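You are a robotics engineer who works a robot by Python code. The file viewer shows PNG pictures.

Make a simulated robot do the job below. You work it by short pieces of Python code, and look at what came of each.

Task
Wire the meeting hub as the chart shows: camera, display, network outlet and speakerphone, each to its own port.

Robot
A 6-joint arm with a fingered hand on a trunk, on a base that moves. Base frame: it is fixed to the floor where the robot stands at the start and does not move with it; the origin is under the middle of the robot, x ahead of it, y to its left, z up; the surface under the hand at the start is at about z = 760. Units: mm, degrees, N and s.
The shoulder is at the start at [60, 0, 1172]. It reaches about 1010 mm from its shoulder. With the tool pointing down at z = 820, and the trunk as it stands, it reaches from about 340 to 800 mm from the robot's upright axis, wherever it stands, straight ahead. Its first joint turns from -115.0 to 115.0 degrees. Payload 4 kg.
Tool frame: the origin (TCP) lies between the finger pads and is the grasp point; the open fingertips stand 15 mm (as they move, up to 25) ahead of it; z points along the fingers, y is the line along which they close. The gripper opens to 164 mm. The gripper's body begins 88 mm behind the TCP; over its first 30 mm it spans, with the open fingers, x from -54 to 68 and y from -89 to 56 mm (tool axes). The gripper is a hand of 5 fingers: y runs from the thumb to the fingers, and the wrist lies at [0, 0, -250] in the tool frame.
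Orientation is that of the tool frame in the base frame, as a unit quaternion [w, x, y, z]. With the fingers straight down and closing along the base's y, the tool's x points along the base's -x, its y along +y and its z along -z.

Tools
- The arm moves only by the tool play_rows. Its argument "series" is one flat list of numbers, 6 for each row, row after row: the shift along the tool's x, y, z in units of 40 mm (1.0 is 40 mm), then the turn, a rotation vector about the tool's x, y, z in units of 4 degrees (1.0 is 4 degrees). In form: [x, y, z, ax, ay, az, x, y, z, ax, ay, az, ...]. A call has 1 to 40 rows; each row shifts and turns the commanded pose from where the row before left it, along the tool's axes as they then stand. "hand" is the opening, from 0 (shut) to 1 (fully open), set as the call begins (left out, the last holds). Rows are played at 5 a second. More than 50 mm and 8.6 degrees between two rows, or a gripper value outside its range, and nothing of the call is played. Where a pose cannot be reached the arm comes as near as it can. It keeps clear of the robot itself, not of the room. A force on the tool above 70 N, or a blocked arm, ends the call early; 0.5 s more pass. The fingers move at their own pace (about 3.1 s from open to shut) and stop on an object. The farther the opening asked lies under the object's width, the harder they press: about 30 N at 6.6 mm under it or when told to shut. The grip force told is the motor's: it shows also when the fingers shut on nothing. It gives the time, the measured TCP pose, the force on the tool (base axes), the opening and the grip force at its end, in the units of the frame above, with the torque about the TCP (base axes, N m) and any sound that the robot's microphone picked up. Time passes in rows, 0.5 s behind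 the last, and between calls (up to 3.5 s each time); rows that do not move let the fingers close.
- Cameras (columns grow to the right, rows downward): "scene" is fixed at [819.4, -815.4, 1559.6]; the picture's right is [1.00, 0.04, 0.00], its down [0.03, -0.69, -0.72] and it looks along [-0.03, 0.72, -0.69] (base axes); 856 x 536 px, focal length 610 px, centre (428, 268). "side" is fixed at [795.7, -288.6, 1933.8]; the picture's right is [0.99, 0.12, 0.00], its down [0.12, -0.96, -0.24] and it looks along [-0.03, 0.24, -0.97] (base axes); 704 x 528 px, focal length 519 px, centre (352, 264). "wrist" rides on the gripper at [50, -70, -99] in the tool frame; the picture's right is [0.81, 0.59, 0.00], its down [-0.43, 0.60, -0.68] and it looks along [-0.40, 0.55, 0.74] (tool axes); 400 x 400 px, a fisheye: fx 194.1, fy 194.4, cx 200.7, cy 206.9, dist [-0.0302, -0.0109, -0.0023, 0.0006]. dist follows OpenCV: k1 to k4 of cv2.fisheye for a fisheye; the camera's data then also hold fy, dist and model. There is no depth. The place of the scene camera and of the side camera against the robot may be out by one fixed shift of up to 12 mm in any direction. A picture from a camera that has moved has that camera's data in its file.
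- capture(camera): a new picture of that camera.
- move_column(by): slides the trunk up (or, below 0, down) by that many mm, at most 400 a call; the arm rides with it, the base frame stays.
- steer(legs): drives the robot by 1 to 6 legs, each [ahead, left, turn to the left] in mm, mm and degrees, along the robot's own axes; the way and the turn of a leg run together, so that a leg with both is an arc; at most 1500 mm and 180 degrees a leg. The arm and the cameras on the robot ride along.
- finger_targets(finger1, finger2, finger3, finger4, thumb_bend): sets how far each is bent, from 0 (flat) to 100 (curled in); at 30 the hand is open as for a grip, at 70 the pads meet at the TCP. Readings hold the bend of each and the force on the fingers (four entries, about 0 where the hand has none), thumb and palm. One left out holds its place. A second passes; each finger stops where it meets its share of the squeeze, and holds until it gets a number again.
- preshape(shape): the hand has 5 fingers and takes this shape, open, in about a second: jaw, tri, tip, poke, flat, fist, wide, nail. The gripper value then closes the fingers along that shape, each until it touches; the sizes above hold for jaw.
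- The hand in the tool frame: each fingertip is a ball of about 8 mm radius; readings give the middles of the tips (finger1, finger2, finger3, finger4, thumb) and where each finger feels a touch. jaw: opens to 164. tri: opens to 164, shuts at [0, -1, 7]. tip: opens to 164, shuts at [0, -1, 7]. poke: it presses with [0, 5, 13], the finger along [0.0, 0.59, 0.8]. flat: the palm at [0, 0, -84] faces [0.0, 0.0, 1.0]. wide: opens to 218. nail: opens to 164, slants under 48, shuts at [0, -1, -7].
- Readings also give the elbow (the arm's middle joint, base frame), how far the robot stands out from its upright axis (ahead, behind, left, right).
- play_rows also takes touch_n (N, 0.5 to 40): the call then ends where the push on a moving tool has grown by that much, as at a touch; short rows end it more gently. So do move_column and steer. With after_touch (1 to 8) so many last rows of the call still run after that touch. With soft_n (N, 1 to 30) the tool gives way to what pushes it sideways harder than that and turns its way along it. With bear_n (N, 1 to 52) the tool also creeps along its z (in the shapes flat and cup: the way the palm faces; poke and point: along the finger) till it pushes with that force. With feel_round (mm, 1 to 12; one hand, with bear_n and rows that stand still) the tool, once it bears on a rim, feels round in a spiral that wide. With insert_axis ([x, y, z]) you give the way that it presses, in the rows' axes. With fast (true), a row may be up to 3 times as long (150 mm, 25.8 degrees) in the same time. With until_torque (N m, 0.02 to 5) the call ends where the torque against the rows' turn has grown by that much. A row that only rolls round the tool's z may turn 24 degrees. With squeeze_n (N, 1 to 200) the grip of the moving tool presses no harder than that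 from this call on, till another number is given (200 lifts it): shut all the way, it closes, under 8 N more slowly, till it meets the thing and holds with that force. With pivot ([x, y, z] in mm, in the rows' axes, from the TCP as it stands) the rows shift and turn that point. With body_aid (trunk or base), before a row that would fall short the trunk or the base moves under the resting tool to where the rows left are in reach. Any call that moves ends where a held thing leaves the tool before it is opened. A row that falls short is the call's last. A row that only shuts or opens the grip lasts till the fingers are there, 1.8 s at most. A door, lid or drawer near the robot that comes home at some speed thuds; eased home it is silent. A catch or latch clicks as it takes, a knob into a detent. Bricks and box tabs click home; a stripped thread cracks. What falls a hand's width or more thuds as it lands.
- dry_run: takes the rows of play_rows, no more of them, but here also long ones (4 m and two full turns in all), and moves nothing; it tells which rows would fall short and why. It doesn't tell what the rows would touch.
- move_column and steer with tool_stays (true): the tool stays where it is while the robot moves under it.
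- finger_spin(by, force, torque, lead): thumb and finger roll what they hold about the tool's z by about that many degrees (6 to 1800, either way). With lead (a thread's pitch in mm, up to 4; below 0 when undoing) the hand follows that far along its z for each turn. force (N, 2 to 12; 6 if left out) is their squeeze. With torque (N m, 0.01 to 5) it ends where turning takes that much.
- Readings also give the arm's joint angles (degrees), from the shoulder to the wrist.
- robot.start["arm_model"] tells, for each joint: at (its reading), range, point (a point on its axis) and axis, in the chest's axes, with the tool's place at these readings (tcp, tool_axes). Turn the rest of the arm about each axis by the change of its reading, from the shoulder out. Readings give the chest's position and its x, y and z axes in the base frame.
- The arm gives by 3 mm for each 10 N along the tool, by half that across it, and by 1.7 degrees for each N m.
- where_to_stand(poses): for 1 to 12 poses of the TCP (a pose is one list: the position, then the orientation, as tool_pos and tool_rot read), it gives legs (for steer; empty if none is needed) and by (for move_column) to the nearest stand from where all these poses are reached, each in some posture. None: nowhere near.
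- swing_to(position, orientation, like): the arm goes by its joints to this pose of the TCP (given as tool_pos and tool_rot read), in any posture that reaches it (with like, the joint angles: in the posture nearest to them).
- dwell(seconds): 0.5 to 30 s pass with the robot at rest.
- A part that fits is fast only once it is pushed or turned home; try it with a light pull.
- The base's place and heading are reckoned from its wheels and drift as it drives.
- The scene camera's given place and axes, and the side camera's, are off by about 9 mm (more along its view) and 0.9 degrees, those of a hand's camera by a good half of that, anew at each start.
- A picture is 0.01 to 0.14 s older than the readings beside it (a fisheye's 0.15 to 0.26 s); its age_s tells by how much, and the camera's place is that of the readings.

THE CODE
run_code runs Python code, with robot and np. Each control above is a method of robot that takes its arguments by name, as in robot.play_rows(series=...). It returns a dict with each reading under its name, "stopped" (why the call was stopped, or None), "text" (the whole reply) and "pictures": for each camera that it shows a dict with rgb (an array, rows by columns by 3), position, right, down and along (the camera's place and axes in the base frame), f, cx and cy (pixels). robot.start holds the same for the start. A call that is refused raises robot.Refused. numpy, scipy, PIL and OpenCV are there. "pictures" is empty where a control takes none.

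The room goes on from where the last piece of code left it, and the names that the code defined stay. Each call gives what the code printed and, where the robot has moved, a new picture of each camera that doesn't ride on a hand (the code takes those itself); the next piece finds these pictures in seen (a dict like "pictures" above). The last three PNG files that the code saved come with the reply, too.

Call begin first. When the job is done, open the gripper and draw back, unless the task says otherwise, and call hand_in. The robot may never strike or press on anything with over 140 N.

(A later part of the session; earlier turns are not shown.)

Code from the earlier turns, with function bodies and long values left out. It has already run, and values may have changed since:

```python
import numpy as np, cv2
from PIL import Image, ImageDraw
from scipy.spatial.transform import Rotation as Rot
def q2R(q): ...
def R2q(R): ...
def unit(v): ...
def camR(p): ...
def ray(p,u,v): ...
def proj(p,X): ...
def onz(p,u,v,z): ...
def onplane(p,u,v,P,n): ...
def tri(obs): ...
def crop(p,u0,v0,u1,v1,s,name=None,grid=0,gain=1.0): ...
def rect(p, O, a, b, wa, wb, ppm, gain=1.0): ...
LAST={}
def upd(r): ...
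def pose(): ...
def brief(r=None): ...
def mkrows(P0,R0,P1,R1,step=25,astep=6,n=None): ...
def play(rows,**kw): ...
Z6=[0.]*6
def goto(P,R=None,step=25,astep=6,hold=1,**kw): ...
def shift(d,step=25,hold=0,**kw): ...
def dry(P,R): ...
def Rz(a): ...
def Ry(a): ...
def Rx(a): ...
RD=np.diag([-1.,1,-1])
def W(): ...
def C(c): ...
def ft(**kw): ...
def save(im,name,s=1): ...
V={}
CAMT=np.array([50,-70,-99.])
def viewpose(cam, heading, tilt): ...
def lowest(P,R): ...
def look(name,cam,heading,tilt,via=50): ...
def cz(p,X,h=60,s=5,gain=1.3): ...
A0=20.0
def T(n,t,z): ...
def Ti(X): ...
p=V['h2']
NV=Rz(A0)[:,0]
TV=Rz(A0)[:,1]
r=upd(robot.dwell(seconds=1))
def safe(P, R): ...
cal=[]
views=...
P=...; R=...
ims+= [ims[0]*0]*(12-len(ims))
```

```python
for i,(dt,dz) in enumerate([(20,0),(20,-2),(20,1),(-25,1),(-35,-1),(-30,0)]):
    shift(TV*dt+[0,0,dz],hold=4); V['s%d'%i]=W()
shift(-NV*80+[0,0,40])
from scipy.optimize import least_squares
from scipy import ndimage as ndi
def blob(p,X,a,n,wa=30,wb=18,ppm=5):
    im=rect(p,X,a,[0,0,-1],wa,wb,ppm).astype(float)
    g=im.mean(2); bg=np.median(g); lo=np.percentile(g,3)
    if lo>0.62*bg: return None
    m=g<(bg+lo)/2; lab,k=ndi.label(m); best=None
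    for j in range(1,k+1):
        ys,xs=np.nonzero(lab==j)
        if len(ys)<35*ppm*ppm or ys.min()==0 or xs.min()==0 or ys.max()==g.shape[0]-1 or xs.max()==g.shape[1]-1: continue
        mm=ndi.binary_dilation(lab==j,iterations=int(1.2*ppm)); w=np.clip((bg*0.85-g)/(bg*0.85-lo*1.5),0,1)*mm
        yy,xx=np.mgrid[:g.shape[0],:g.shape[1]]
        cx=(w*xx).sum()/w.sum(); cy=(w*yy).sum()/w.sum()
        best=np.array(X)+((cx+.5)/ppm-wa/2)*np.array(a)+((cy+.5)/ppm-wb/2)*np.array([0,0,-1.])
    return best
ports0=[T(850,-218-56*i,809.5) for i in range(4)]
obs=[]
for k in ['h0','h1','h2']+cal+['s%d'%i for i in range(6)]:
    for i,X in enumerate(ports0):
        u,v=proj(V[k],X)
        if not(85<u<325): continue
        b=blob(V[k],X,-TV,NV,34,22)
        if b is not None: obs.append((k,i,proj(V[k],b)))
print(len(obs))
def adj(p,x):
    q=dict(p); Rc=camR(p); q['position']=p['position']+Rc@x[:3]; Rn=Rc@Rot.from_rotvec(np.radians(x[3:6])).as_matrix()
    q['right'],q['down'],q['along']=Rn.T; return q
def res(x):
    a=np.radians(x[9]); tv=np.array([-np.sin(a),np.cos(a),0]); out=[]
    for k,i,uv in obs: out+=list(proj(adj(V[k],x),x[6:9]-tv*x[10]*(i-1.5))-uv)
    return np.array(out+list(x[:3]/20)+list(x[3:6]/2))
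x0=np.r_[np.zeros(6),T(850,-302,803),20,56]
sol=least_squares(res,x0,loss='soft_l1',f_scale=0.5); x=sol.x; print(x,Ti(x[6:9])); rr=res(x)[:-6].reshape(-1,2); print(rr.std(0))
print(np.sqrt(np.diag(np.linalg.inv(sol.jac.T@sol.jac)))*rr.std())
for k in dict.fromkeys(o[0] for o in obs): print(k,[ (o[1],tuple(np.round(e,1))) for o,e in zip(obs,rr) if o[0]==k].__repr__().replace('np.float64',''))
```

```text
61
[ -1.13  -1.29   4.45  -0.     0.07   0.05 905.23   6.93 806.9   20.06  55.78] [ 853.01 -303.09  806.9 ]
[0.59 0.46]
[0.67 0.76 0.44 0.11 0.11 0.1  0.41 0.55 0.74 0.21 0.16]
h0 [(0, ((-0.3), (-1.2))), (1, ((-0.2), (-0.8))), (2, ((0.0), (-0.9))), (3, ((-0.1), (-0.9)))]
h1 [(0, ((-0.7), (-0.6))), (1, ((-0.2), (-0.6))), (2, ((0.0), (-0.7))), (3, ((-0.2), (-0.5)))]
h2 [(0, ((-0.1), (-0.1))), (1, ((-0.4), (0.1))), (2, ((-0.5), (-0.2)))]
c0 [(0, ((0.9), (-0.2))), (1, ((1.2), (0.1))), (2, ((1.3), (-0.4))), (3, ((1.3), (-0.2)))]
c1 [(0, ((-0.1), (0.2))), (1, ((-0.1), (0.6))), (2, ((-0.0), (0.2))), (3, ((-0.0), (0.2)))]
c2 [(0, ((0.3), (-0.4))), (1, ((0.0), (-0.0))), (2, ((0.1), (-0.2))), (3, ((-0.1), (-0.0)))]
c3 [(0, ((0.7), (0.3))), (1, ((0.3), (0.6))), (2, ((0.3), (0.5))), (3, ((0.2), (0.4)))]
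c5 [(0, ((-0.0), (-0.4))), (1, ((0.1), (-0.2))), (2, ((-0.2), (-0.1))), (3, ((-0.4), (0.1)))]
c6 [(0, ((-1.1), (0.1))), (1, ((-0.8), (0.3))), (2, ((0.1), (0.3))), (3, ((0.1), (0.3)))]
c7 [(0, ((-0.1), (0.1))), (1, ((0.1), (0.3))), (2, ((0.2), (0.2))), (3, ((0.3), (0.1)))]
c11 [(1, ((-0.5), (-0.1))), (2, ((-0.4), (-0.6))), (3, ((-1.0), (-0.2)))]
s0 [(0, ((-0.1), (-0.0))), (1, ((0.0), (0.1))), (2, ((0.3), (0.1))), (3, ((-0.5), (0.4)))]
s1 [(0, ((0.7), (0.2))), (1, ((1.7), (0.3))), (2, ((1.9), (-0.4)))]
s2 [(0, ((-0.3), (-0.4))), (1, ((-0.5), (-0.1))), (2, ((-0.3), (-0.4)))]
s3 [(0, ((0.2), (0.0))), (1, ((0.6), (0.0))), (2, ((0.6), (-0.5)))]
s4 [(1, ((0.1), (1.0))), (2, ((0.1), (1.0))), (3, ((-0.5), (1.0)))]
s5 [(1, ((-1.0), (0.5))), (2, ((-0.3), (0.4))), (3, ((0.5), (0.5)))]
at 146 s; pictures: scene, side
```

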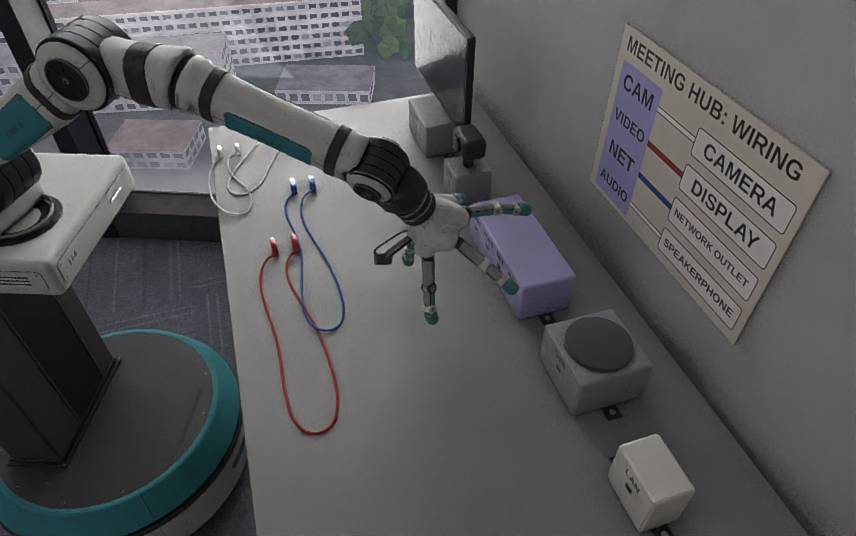

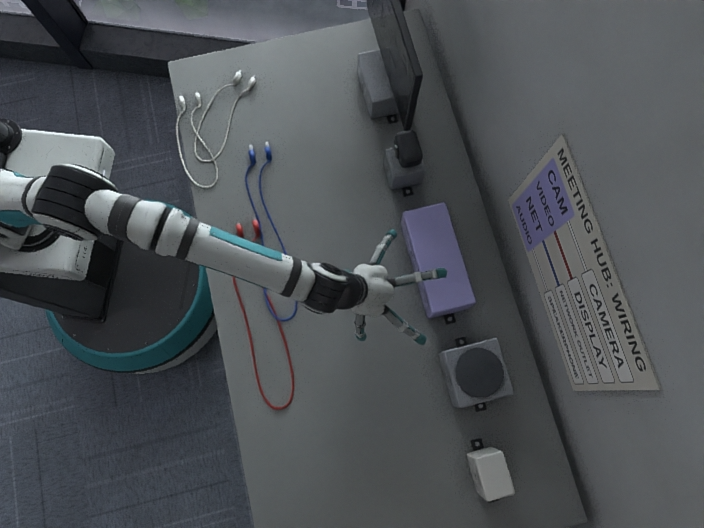

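```python
XC=x[:6].copy()
W0=W
def W():
    return adj(W0(),XC)
VA={k:adj(p,XC) for k,p in V.items()}
hub=[x[6:9]-TV*56*(i-1.5) for i in range(4)]
rows=[]
for i in range(4):
    st=[]
    for k,j,uv in obs:
        if j==i and (k[0]=='s' or k=='c11') and abs(uv[0]-200)<70:
            X=onplane(VA[k],*uv,hub[i],NV); st.append(rect(VA[k],X,-TV,[0,0,-1],24,16,25).astype(float))
    print(i,len(st))
    if st: rows.append(np.clip(np.mean(st,0)*2.6,0,255).astype(np.uint8))
while len(rows)<4: rows.append(rows[0]*0)
save(np.vstack([np.hstack(rows[:2]),np.hstack(rows[2:])]),'c.png')
crop(V['s2'],130,140,300,185,9,'c2.png',10,2.5)
```

```text
0 0
1 4
2 6
3 1
at 146 s; pictures: c.png, c2.png
```

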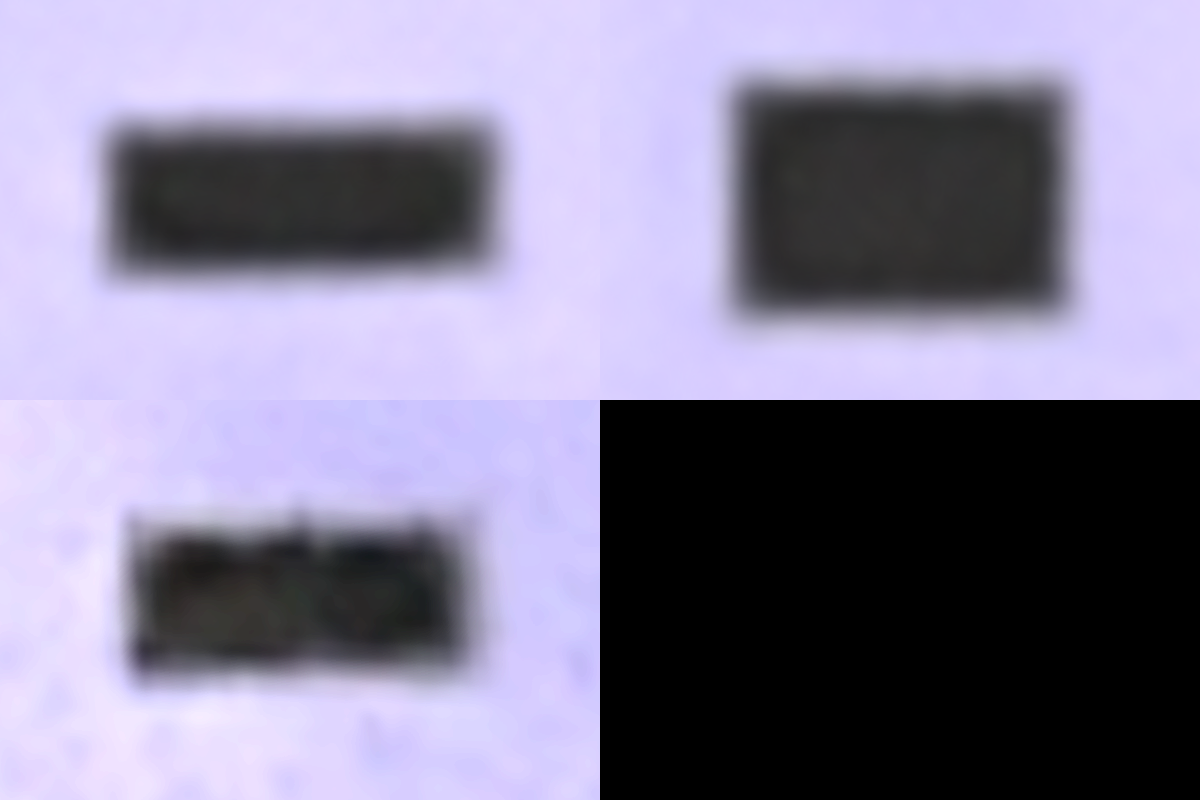

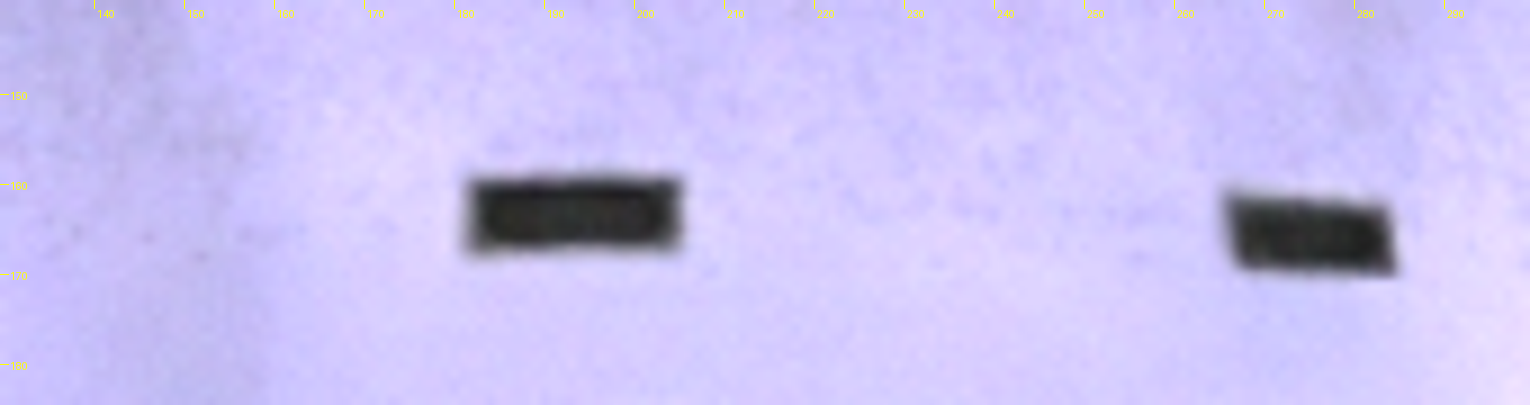

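```python
h4=r'''
from scipy.optimize import least_squares, minimize
from scipy import ndimage as ndi
import itertools
# plug frame: origin centre of body, x toward tip, y width, z thickness
DIM={'red':dict(L=30,Wd=22,H=11,tl=9,tw=14,th=4.5),'blue':dict(L=30,Wd=15,H=12,tl=11,tw=11.7,th=8),'white':dict(L=30,Wd=19,H=10,tl=9,tw=12,th=4.5)}
def boxc(c,h): return np.array([np.array(c)+np.array(s)*h for s in itertools.product((-1,1),repeat=3)])
EDG=[(i,j) for i in range(8) for j in range(i+1,8) if bin(i^j).count('1')==1]
def plugpts(d):
    return boxc([0,0,0],np.array([d['L'],d['Wd'],d['H']])/2), boxc([d['L']/2+d['tl']/2,0,0],np.array([d['tl'],d['tw'],d['th']])/2), boxc([-d['L']/2-4.5,0,0],np.array([4.5,3,3]))
def overlay(p,P,R,d,h=45,s=8,gain=1.3,extra=None,center=None):
    u,v=proj(p,P if center is None else center).astype(int); u=int(np.clip(u,h,p['rgb'].shape[1]-h)); v=int(np.clip(v,h,p['rgb'].shape[0]-h))
    im=crop(p,u-h,v-h,u+h,v+h,s,None,10,gain); dr=ImageDraw.Draw(im)
    f=lambda X:(proj(p,X)-[u-h,v-h]+.5)*s
    if d:
      for B,col in zip(plugpts(d)[:2],[(0,255,0),(255,255,0)]):
        q=f(P+B@R.T); cl=R.T@(p['position']-P); lo=B.min(0); hi=B.max(0)
        for i,j in EDG:
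            vis=False
            for ax in range(3):
                if B[i,ax]==B[j,ax] and ((B[i,ax]==hi[ax] and cl[ax]>hi[ax]) or (B[i,ax]==lo[ax] and cl[ax]<lo[ax])): vis=True
            if vis: dr.line([*q[i],*q[j]],fill=col)
    for poly in (extra or []):
        q=f(np.array(poly)); dr.line([tuple(a) for a in q],fill=(0,255,255))
    return np.array(im)
def colmask(p,c):
    a=p['rgb'].astype(float); s=a.sum(2)+20
    if c=='red': m=(a[...,0]-(a[...,1]+a[...,2])/2)
    else: m=(a[...,2]-(a[...,0]+a[...,1])/2)-0.5*np.maximum(a[...,1]-a[...,0]-25,0)
    return m
def sdpoly(hull,pts):
    a=hull; b=np.roll(hull,-1,0); e=b-a; n=np.stack([e[:,1],-e[:,0]],1); n/=np.linalg.norm(n,axis=1)[:,None]+1e-9
    c=hull.mean(0); n*=np.sign(((a-c)*n).sum(1))[:,None]
    return (np.einsum('pk,ek->pe',pts,n)-(a*n).sum(1)).max(1)
def hull2(q): return q[cv2.convexHull(q.astype(np.float32),returnPoints=False)[:,0]]
def sil_edges(p,P,R,d,parts=(0,),step=1.5):
    # silhouette sample points (plug frame) and image normals
    out=[]; Bs=plugpts(d); hs=[hull2(proj(p,P+B@R.T)) for B in Bs]
    for k in parts:
        B=Bs[k]; q=proj(p,P+B@R.T); idx=cv2.convexHull(q.astype(np.float32),returnPoints=False)[:,0]; c=q.mean(0)
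        for i,j in zip(idx,np.roll(idx,-1)):
            e=q[j]-q[i]; l=np.linalg.norm(e)
            if l<3: continue
            n=np.array([e[1],-e[0]])/l; n*=np.sign(np.dot(q[i]-c,n))
            for f in np.arange(1.5,l-1.49,step)/l:
                uv=q[i]+f*e
                if any(sdpoly(hs[m],uv[None])[0]<1.0 for m in range(3) if m!=k and not(k==0 and m==1 and False)): continue
                out.append((k,i,j,f,n))
    return out
def samp(img,uv): return ndi.map_coordinates(img,[uv[...,1],uv[...,0]],order=1,mode='nearest')
def fitplug(views,x0,mk,kind,iters=5,prior=None,rng=4,parts=(0,),verbose=False):
    # mk(x,p)->(P,R,d)
    x=np.array(x0,float); x00=x.copy()
    for it in range(iters):
        meas=[]; r_=max(1.5,rng*(1-it/(iters-0.5)))
        for p in views:
            P,R,d=mk(x,p); Bs=plugpts(d); a=p['rgb'].astype(float)
            teal=((a[...,1]-a[...,0]>14)&(np.abs(a[...,1]-a[...,2])<0.45*(a[...,1]-a[...,0]))).astype(float)
            cm=colmask(p,kind) if kind!='white' else None; g=a.mean(2)
            for k,i,j,f,n in sil_edges(p,P,R,d,parts):
                uv=proj(p,P+R@(Bs[k][i]*(1-f)+Bs[k][j]*f)); ss=np.arange(-r_-1,r_+1.01,.25); pts=uv+ss[:,None]*n
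                if samp(teal,pts).max()>.3: continue
                if 'occ' in p and samp(p['occ'],pts).max()>.3: continue
                if k==0 and cm is not None:
                    pr=samp(cm,pts); gr=-(pr[6:]-pr[:-6]); th=10
                else:
                    pr=samp(g,pts); gr=np.abs(pr[6:]-pr[:-6]); th=7
                m=np.argmax(gr*(1-0.3*(ss[3:-3]/r_)**2))
                if gr[m]<th or m==0 or m==len(gr)-1: continue
                w=np.clip(gr-0.6*gr[m],0,None)*(np.abs(np.arange(len(gr))-m)<=5); s0=(w*ss[3:-3]).sum()/w.sum()
                meas.append((p,k,i,j,f,n,uv+s0*n))
        def rs(x):
            out=[];cache={}
            for p,k,i,j,f,n,uv in meas:
                if id(p) not in cache:
                    P,R,d=mk(x,p); cache[id(p)]=[proj(p,P+B@R.T) for B in plugpts(d)]
                q=cache[id(p)][k]; out.append(np.dot(q[i]*(1-f)+q[j]*f-uv,n))
            if prior is not None: out+=list((x-x00)/np.array(prior,float))
            return np.array(out)
        s=least_squares(rs,x,loss='soft_l1',f_scale=0.5,diff_step=None); x=s.x
    e=rs(x)[:len(meas)]
    if verbose: print('n',len(meas),'med abs',np.median(np.abs(e)).round(2),'rms',e.std().round(2))
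    return x
'''
open('h4.py','w').write(h4); exec(h4)
def mkf(kind):
    def mk(x,p):
        d=dict(DIM[kind]); d['L'],d['Wd'],d['H']=x[4:7]
        return x[:3],Rz(x[3])@Rx(90),d
    return mk
X,_=tri([(VA['r1'],210,120),(VA['r2'],214,126),(VA['r3'],218,141)]);print(X,_)
xr=fitplug([VA[k] for k in('r1','r2','r3')],[*X,110,30,22,11],mkf('red'),'red',prior=[10]*7,verbose=True);print(xr)
X,_=tri([(VA['b1'],203,123),(VA['b2'],234,104)]);print(X,_)
xb=fitplug([VA[k] for k in('b1','b2')],[*X,110,30,15,12],mkf('blue'),'blue',prior=[10]*7,verbose=True);print(xb)
ims=[overlay(VA[k],*mkf('red')(xr,0),h=40,s=6) for k in('r1','r2','r3')]+[overlay(VA[k],*mkf('blue')(xb,0),h=40,s=6) for k in('b1','b2','b2')]
save(np.vstack([np.hstack(ims[:3]),np.hstack(ims[3:])]),'c.png')
```

```text
[490.84  55.53 771.81] [array([-0.78, -0.79]), array([-0.7 , -0.44]), array([2.12, 0.56])]
n 156 med abs 0.21 rms 0.43
[490.09  53.66 772.45 109.82  28.01  21.05  10.4 ]
[489.31 250.31 767.25] [array([1.21, 0.46]), array([-0.84, -1.06])]
n 120 med abs 0.15 rms 0.28
[488.25 249.4  767.39 106.93  29.66  13.74  12.15]
at 146 s; pictures: c.png
```

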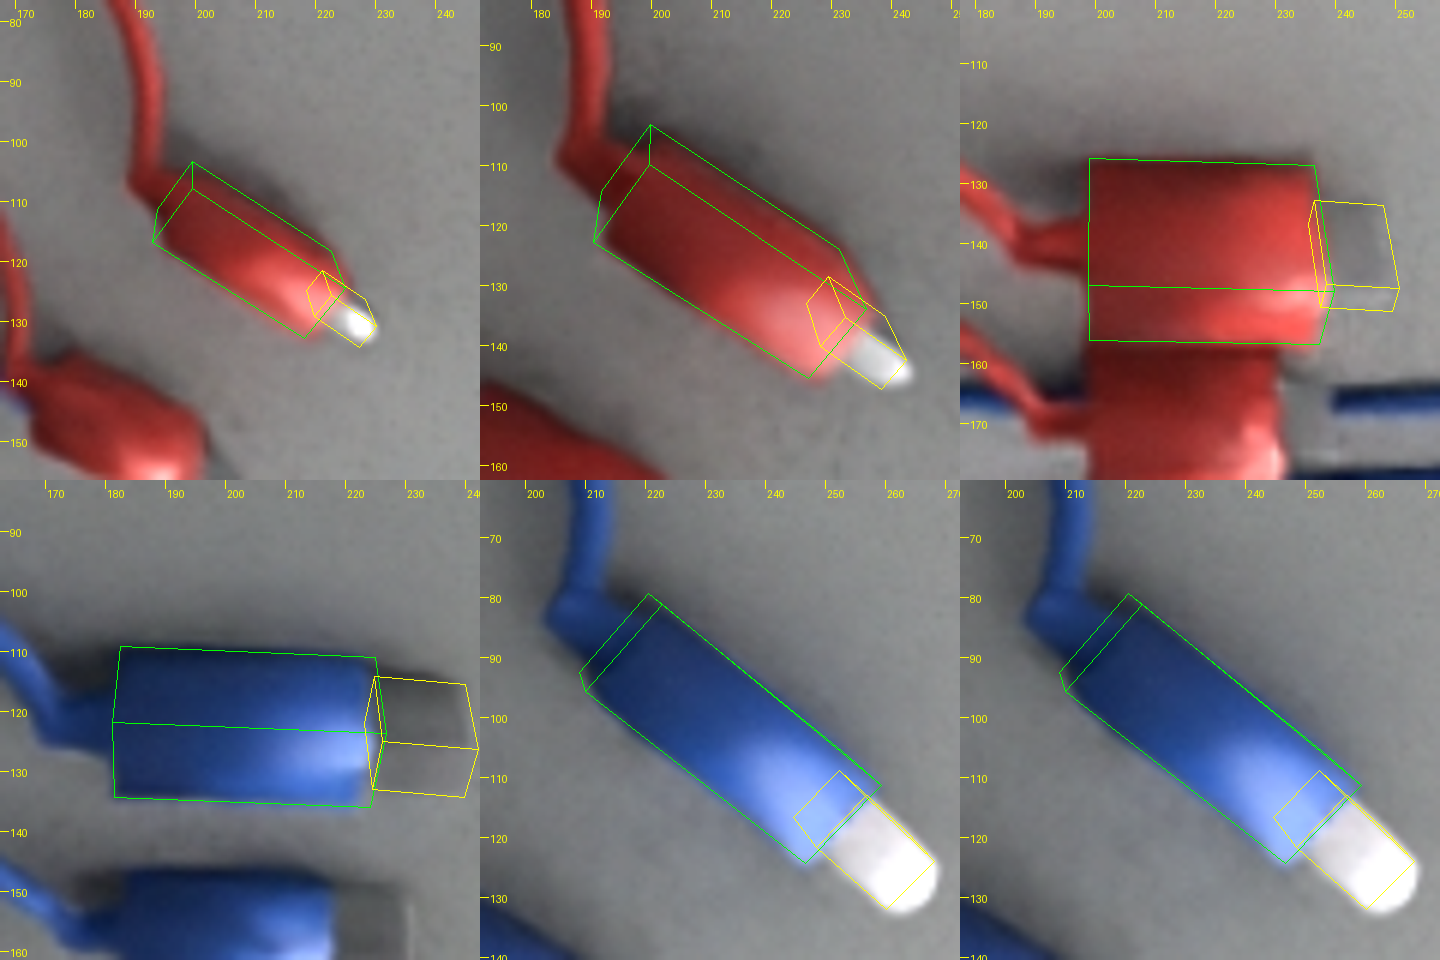

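```python
DIM['red'].update(L=28,Wd=21,H=10.6,tl=8.5); DIM['blue'].update(L=29,Wd=14.3,H=12.2,tl=10.5)
PD=np.array([np.cos(np.radians(18)),np.sin(np.radians(18)),0]); PS=np.cross([0,0,1],PD)
def handR(heading,tilt,roll=0):
    # tool rotation so that the plug direction PD (leaned) has this heading; hand leans back by tilt
    R=Rz(heading+18)@RD@Rot.from_rotvec(np.radians(tilt)*PS*SG).as_matrix()
    return Rot.from_rotvec(np.radians(roll)*Rz(heading)[:,0]).as_matrix()@R
SG=1
print(handR(0,40)[:,2], handR(0,0)@PD)
goto(T(620,-200,930))
print(dry(T(640,-200,900),handR(20,0)))
```

```text
[-0.64 -0.   -0.77] [-1. -0.  0.]
goto: err 4.6 mm 0.3 deg None
every row is in reach
fingertips at the last pose, as now bent (base frame): [[604.0, -66.0, 913.0], [557.0, 64.0, 912.0], [665.0, 149.0, 912.0], [779.0, 71.0, 913.0], [742.0, -62.0, 915.0]]
at 149 s; pictures: scene, side
```

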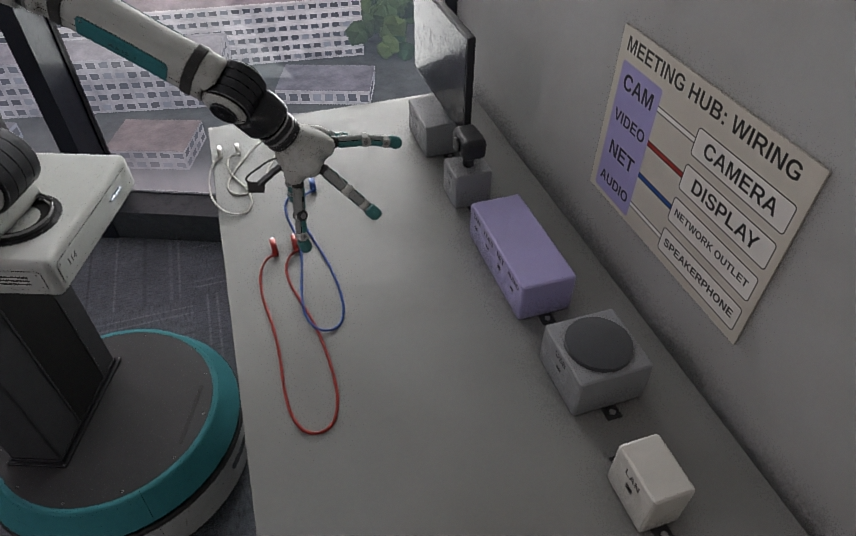

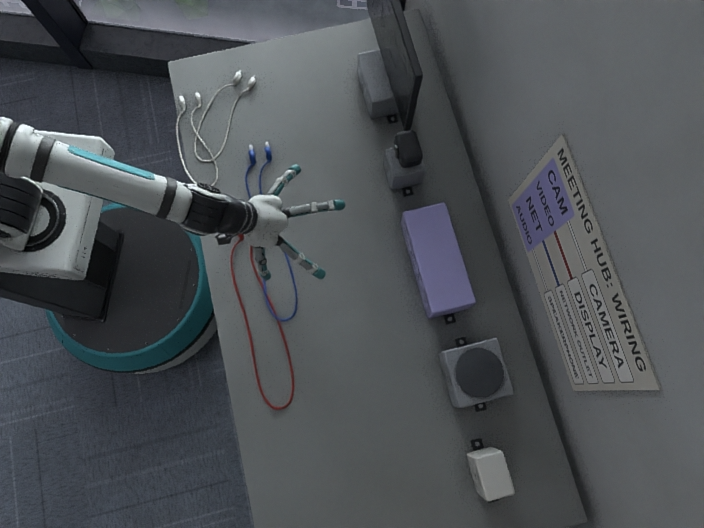

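```python
def handR(heading,tilt,roll=0):
    R=Rz(heading+18-180)@RD@Rot.from_rotvec(np.radians(tilt)*PS).as_matrix()
    return Rot.from_rotvec(np.radians(roll)*Rz(heading)[:,0]).as_matrix()@R
print(handR(0,40)[:,2], handR(0,0)@PD)
goto(T(620,-200,930),Rz(-40)@RD)
goto(T(620,-200,930),handR(20,0)); print(LAST['joint angles'])
print(dry(T(720,-250,850),handR(20,40)))
goto(T(720,-250,850),handR(20,40)); print(LAST['joint angles'])
for i in range(2): r=ft(finger4=100)
for b in (45,56,58): r=ft(thumb_bend=b,finger3=b)
print(r['fingertips'],r['bend'])
a=W(); s1=C('scene')
for i in range(3): r=ft(finger2=100)
print(r['fingertips'],r['bend'])
b=W(); s2=C('scene')
for i in range(3): r=ft(finger1=85)
print(r['fingertips'],r['bend'])
c=W(); s3=C('scene')
save(np.hstack([a['rgb'],b['rgb'],c['rgb']]),'w.png',1.4)
save(np.hstack([cz(q,T(680,-250,880),70,4) for q in (s1,s2,s3)]),'s.png')
```

```text
[ 0.64  0.   -0.77] [1. 0. 0.]
[-2.2, 26.6, 0.0, 81.5, 0.3, 71.9, 54.4]
every row is in reach
fingertips at the last pose, as now bent (base frame): [[801.0, 100.0, 920.0], [848.0, -29.0, 919.0], [768.0, -104.0, 835.0], [672.0, -20.0, 783.0], [690.0, 106.0, 837.0]]
[4.5, 29.5, 0.0, 98.3, 47.6, 21.4, 7.0]
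[[111.7, -35.3, -11.0], [68.9, 95.2, -10.7], [-20.4, 28.2, 6.9], [19.5, 6.8, -46.3], [0.0, -35.0, 6.5]] [0.0, 2.0, 57.0, 100.0, 57.0]
[[111.7, -35.3, -11.0], [-8.9, -12.6, -24.9], [-20.4, 28.2, 6.9], [21.0, 6.1, -50.2], [0.2, -32.8, 4.8]] [0.0, 89.0, 57.0, 100.0, 58.0]
[[-6.8, 0.8, -10.3], [-9.2, -11.7, -30.0], [-20.4, 28.2, 6.9], [20.7, 6.7, -53.8], [-0.2, -31.3, 4.8]] [80.0, 90.0, 57.0, 100.0, 58.0]
at 170 s; pictures: scene, side, w.png, s.png
```

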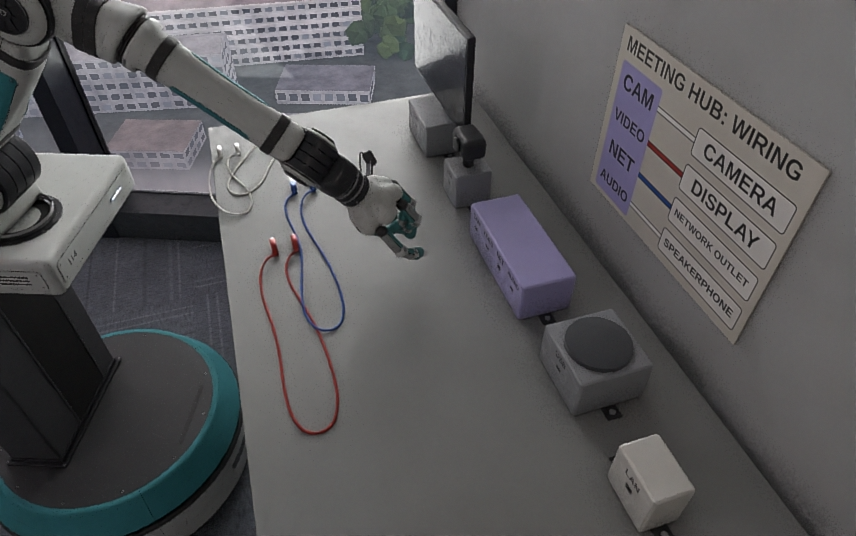

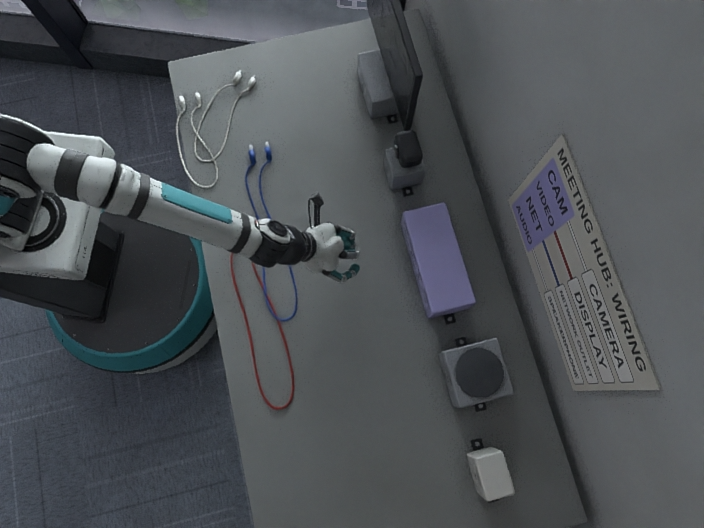

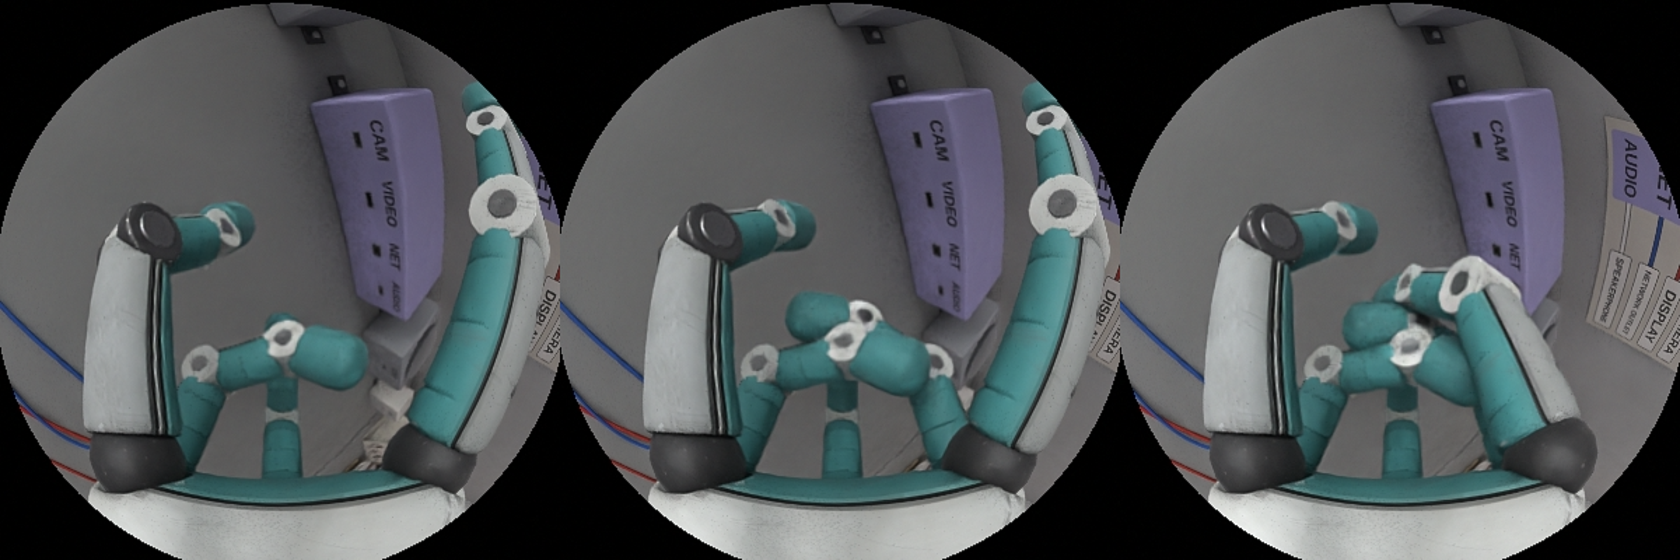

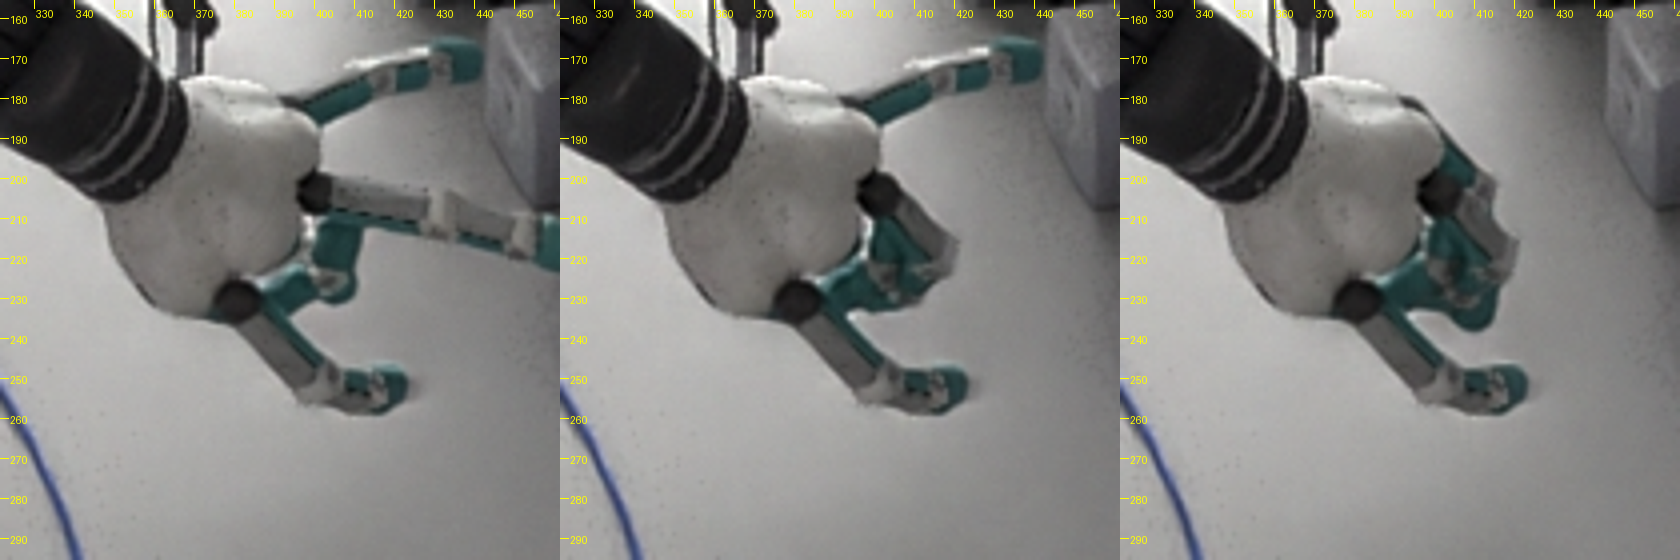

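```python
for i in range(2): ft(finger1=0)
for name,d in (('t',TV),('z',np.array([0,0,1.])),('n',NV)):
    P0=pose()[0]; out=[]
    for sgn in [1]*5+[-1]*8+[1]*3:
        shift(d*sgn*1.0,hold=1); out.append(Ti(pose()[0]-P0))
    print(name); print(np.array(out).T.round(1))
```

```text
t
[[-0.4 -0.3 -1.1 -0.4 -0.3 -0.5  0.4 -0.1 -0.3  1.  -0.5 -0.7 -0.1  0.2  0.4  0.4]
 [-0.6 -0.5  0.9  1.9  2.4  2.2  1.7 -0.5 -0.8 -1.9 -1.9 -3.5 -5.  -3.7 -3.3 -1.6]
 [-0.6 -0.6 -0.5 -0.5 -0.6 -0.6 -1.  -1.5 -1.5 -0.8 -1.3  0.8  0.1  0.5  1.1 -0.3]]
z
[[-0.8 -1.  -0.5 -1.5  0.4  0.2 -0.  -0.6 -0.3 -1.  -1.6  1.1  0.6  0.8  0.1  0.7]
 [-0.1 -0.3  0.3 -0.5 -0.3 -0.7 -0.9  0.9  0.1 -0.1  1.1  1.6  1.1 -0.1  0.1  0.6]
 [ 1.5  2.5  2.5  4.4  6.   3.2  3.1  2.3  0.4  0.9 -1.  -2.  -3.1 -1.7  0.   0.5]]
n
[[-0.1  1.8  2.7  4.5  4.7  3.6  1.6  1.4  0.4  0.4 -1.  -3.6 -4.7 -3.2 -2.5 -0.4]
 [-0.3 -1.7 -1.7 -1.5 -0.6 -0.4  0.3 -0.9 -0.8 -0.8  0.5 -1.4 -1.  -0.5 -0.7 -0.6]
 [ 0.  -0.5 -1.3 -0.2 -0.2 -0.2  0.   0.8 -0.9 -1.1 -0.8 -0.6  0.   0.5 -0.5 -0.3]]
at 200 s; pictures: scene, side
```

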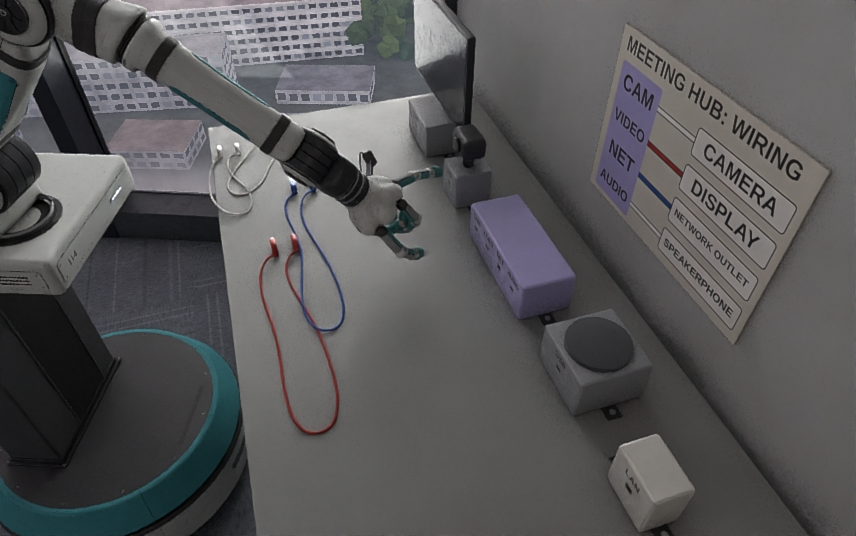

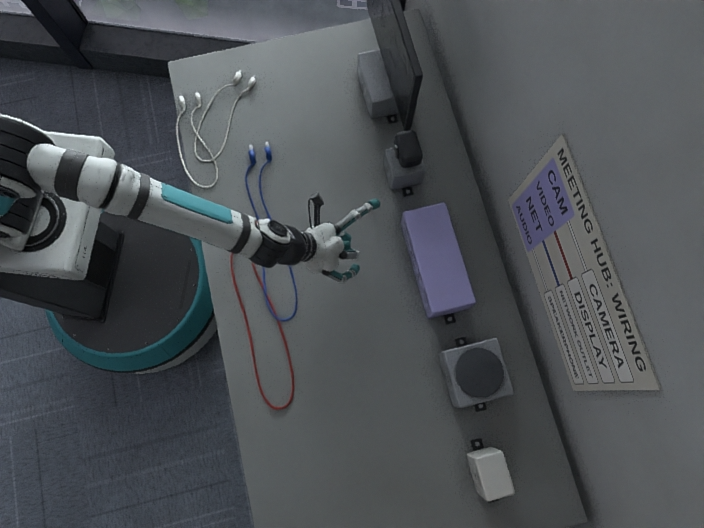

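```python
ZT=761.0
def exact(P,R=None,tol=0.8,n=3):
    for i in range(n):
        P0,R0=pose(); Rr=R0 if R is None else R
        if np.linalg.norm(P0-P)<tol and np.degrees(Rot.from_matrix(R0.T@Rr).magnitude())<0.4: break
        play(mkrows(P0,R0,P,Rr,10,3)+[Z6])
def go(P,R=None,step=25,astep=6,hold=1,check=True,**kw):
    P0,R0=pose(); R=R0 if R is None else R
    if check:
        t=dry(P,R)
        if 'every row' not in t: raise Exception(t)
    r=play(mkrows(P0,R0,P,R,step,astep)+[Z6]*hold,**kw)
    P1,R1=pose(); e=np.linalg.norm(P1-P); ea=np.degrees(Rot.from_matrix(R1.T@R).magnitude())
    if r['stopped'] or e>7 or ea>2: print('go: err %.1f mm %.1f deg'%(e,ea),r['stopped'])
    return r
def mktab(kind,edge):
    d=DIM[kind]
    def mk(x,p): return np.array([x[0],x[1],ZT+x[3]+(d['Wd'] if edge else d['H'])/2]),Rz(x[2])@Rx(90 if edge else 0),d
    return mk
def locate(views,kind,xy,h,edge,rng=5,show=True,parts=(0,)):
    mk=mktab(kind,edge); x=np.array([xy[0],xy[1],h,0.])
    x=fitplug(views,x,mk,kind,prior=[20,20,20,0.5],rng=rng,iters=4,parts=parts)
    x[3]=0; x=fitplug(views,x,mk,kind,prior=[20,20,20,0.3],rng=2.5,iters=3,verbose=True,parts=parts)
    if show: save(np.hstack([overlay(p,*mk(x,p),h=42,s=6) for p in views]),'fit.png')
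    print(kind,x,Ti([x[0],x[1],0])); return x
X,_=tri([(VA['b1'],200,157),(VA['b2'],196,147)]); print(X)
xb2=locate([VA['b1'],VA['b2']],'blue',X,110,True)
go(T(650,-200,900),handR(20,0))
go([xb2[0],xb2[1],860],handR(110,0)); print(LAST['joint angles'])
for i in range(2): ft(finger3=0,thumb_bend=57)
print(LAST['fingertips'])
go([xb2[0]+10,xb2[1]-5,815],hold=4); p1=W()
xb2=locate([VA['b1'],VA['b2'],p1],'blue',xb2,xb2[2],True)
save(p1['rgb'],'w.png',2)
```

```text
[528.02 262.02 767.07]
n 102 med abs 0.36 rms 0.34
blue [527.06 261.44 106.86  -0.43] [584.7   65.41   0.  ]
[-29.1, 21.8, 0.0, 99.5, 0.4, 58.6, -9.0]
[[111.3, -36.0, -10.1], [-8.7, -13.1, -28.7], [-67.9, 93.0, -10.7], [21.0, 6.3, -52.9], [0.1, -34.0, 4.8]]
n 144 med abs 0.34 rms 0.39
blue [527.34 261.34 106.61  -0.54] [584.92  65.22   0.  ]
at 208 s; pictures: scene, side, fit.png, w.png
```

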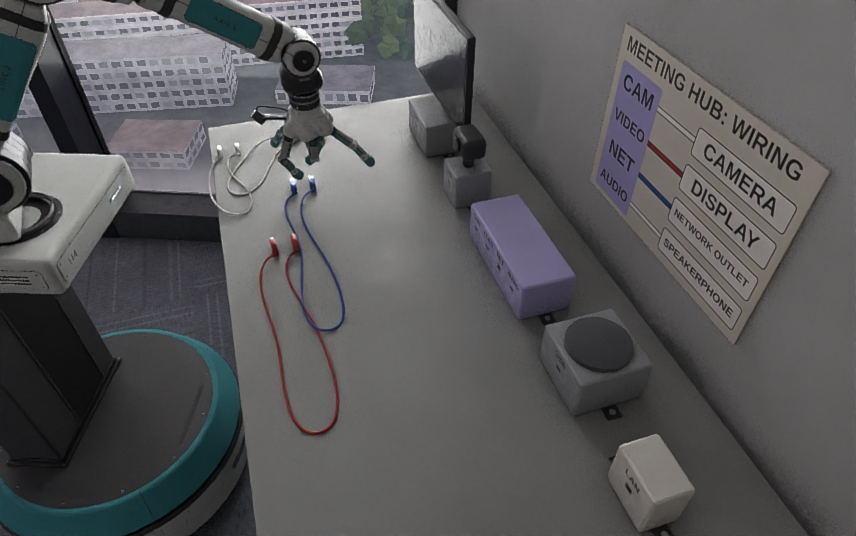

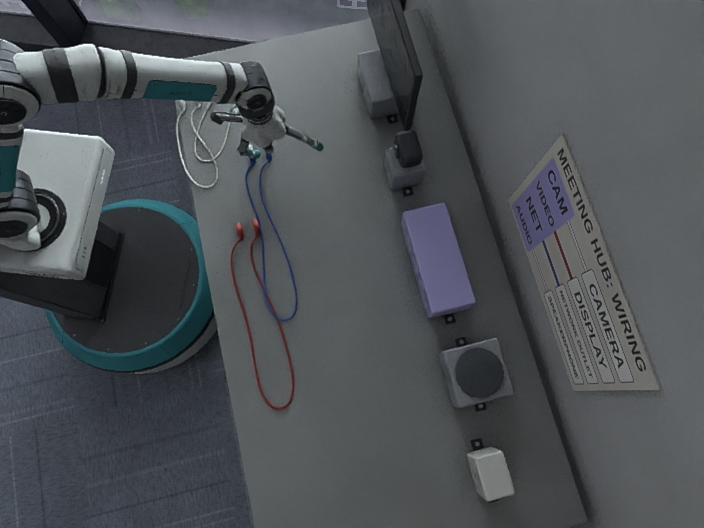

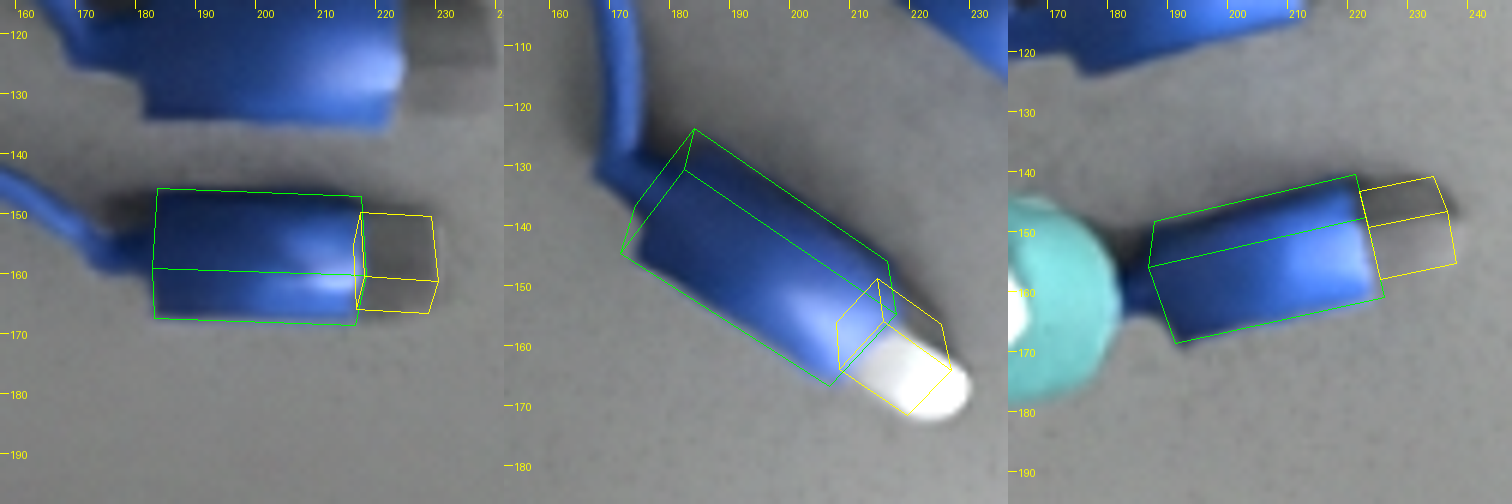

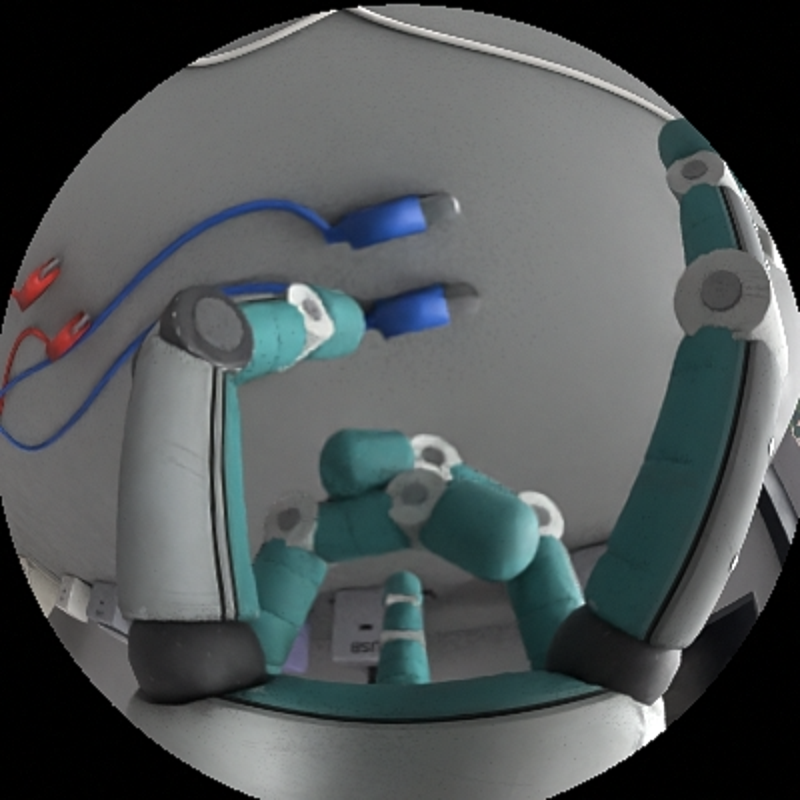

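```python
def tipW(i):
    P,R=pose(); return P+R@np.array(LAST['fingertips'][i])
def hv(h): return Rz(h)[:,0]
def rollplug(x,kind,side,drag,fi=4,s0=3.0,bear=2.5):
    d=DIM[kind]; u=hv(x[2]+90*side)
    tgt=np.array([x[0],x[1],ZT+d['Wd']+8+7])+u*(d['H']/2-s0)
    P,R=pose(); off=R@np.array(LAST['fingertips'][fi])
    go(tgt-off+[0,0,12]); go(tgt-off,step=8); exact(tgt-off)
    a=W()
    r=shift([0,0,-11],step=1.0,touch_n=1.8); brief(); print('tip',tipW(fi)-np.array([x[0],x[1],ZT]))
    if not r['stopped']: print('no touch'); shift([0,0,20]); return
    r=shift(u*drag,step=0.8,bear_n=bear); brief(); print('tip',tipW(fi)-np.array([x[0],x[1],ZT]))
    b=W()
    shift(u*4+[0,0,4],step=2); shift([0,0,25],step=10,hold=3); c=W()
    save(np.hstack([cz(q,[x[0],x[1],770],60,4) for q in (a,b,c)]),'roll.png'); return c
c=rollplug(xb2,'blue',-1,17)
```

```text
t 214.2 pos [558.0, 284.2, 787.4] F [0.6, 0.1, 0.8] T [0.01, 0.04, 0.0] w 97.2 gf 0.1 ff [0.0, 0.0, 0.1, 0.0, 0.0, 0.1] stop stopped in row 10: the force on the tool changed by as much as was asked; the commanded pose now lies on the row's line, as far along as the tool got []
tip [ 4.85  3.12 22.34]
t 219.1 pos [575.0, 288.6, 771.1] F [-0.4, -0.8, -0.4] T [-0.01, 0.05, -0.03] w 97.0 gf 0.0 ff [0.0, 0.0, 0.0, 0.1, 0.0, 0.0] stop None []
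tip [23.96  9.52  8.73]
at 222 s; pictures: scene, side, roll.png
```

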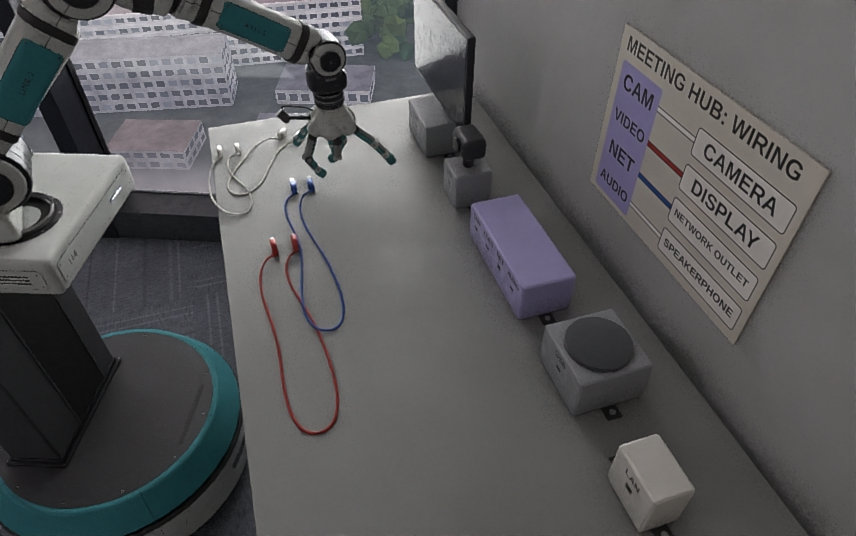

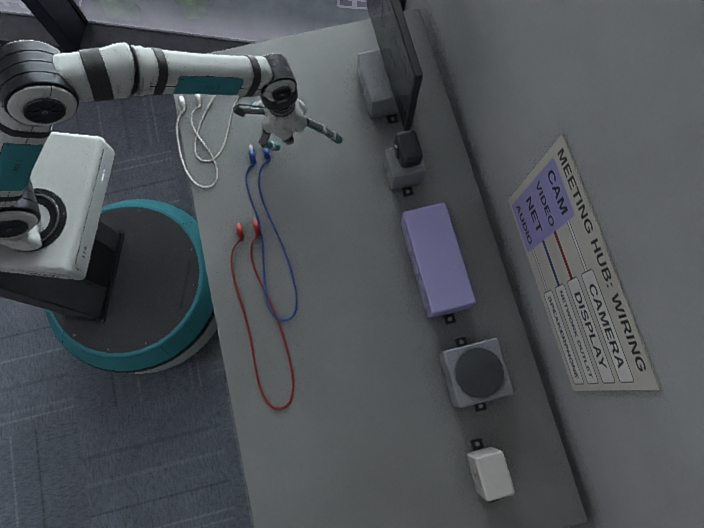

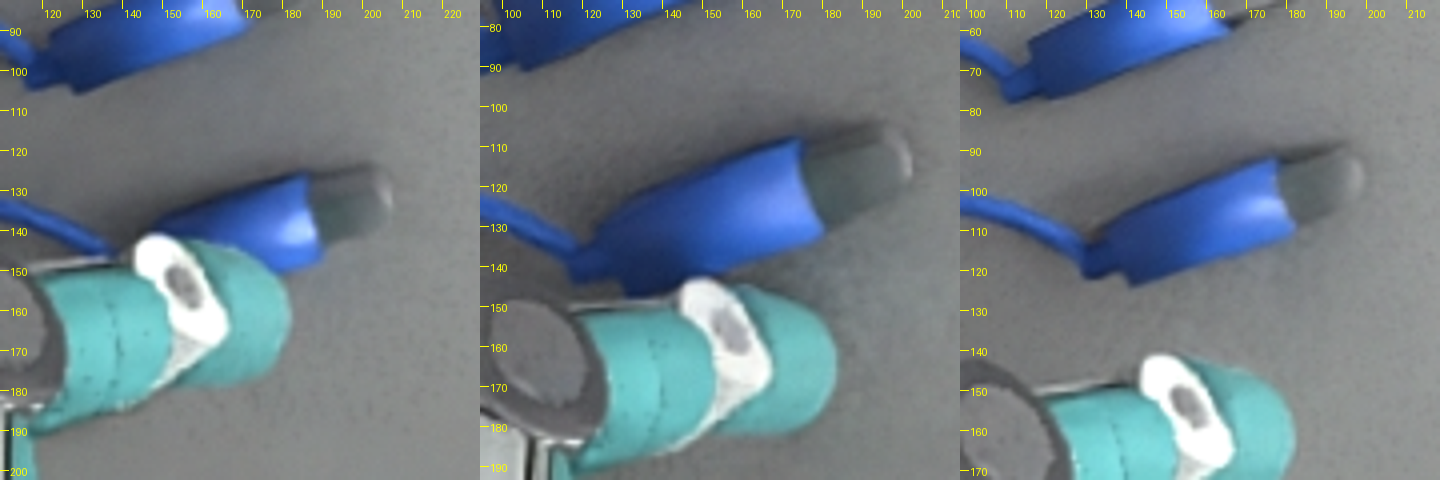

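```python
def views3(xy,h,z=812,offs=((10,0),(-45,20),(50,-25))):
    vs=[]
    for a,b in offs:
        P,R=pose(); go(np.array([xy[0],xy[1],z])+hv(h-90)*a+hv(h)*b,hold=4,check=False); vs.append(W())
    return vs
vs=views3(xb2,107)
x1=locate(vs,'blue',xb2[:2]-hv(17)*3,107,True)
p=vs[0]
def tipsov(p,s=3):
    im=Image.fromarray(p['rgb']).resize((400*s,400*s),Image.BICUBIC); d=ImageDraw.Draw(im)
    for t in p['tips']:
        X=p['P']+p['R']@np.array(t); uv=(proj(p,X)+.5)*s; rr=8/np.linalg.norm(X-p['position'])*194*s
        d.ellipse([uv[0]-rr,uv[1]-rr,uv[0]+rr,uv[1]+rr],outline=(255,0,0))
    return im
tipsov(p).save('w.png'); print(p['tips'])
```

```text
Traceback (most recent call last):
  File "code24", line 8, in <module>
    x1=locate(vs,'blue',xb2[:2]-hv(17)*3,107,True)
                        ~~~~~~~^~~~~~~~~
ValueError: operands could not be broadcast together with shapes (2,) (3,)
at 226 s; pictures: scene, side
```

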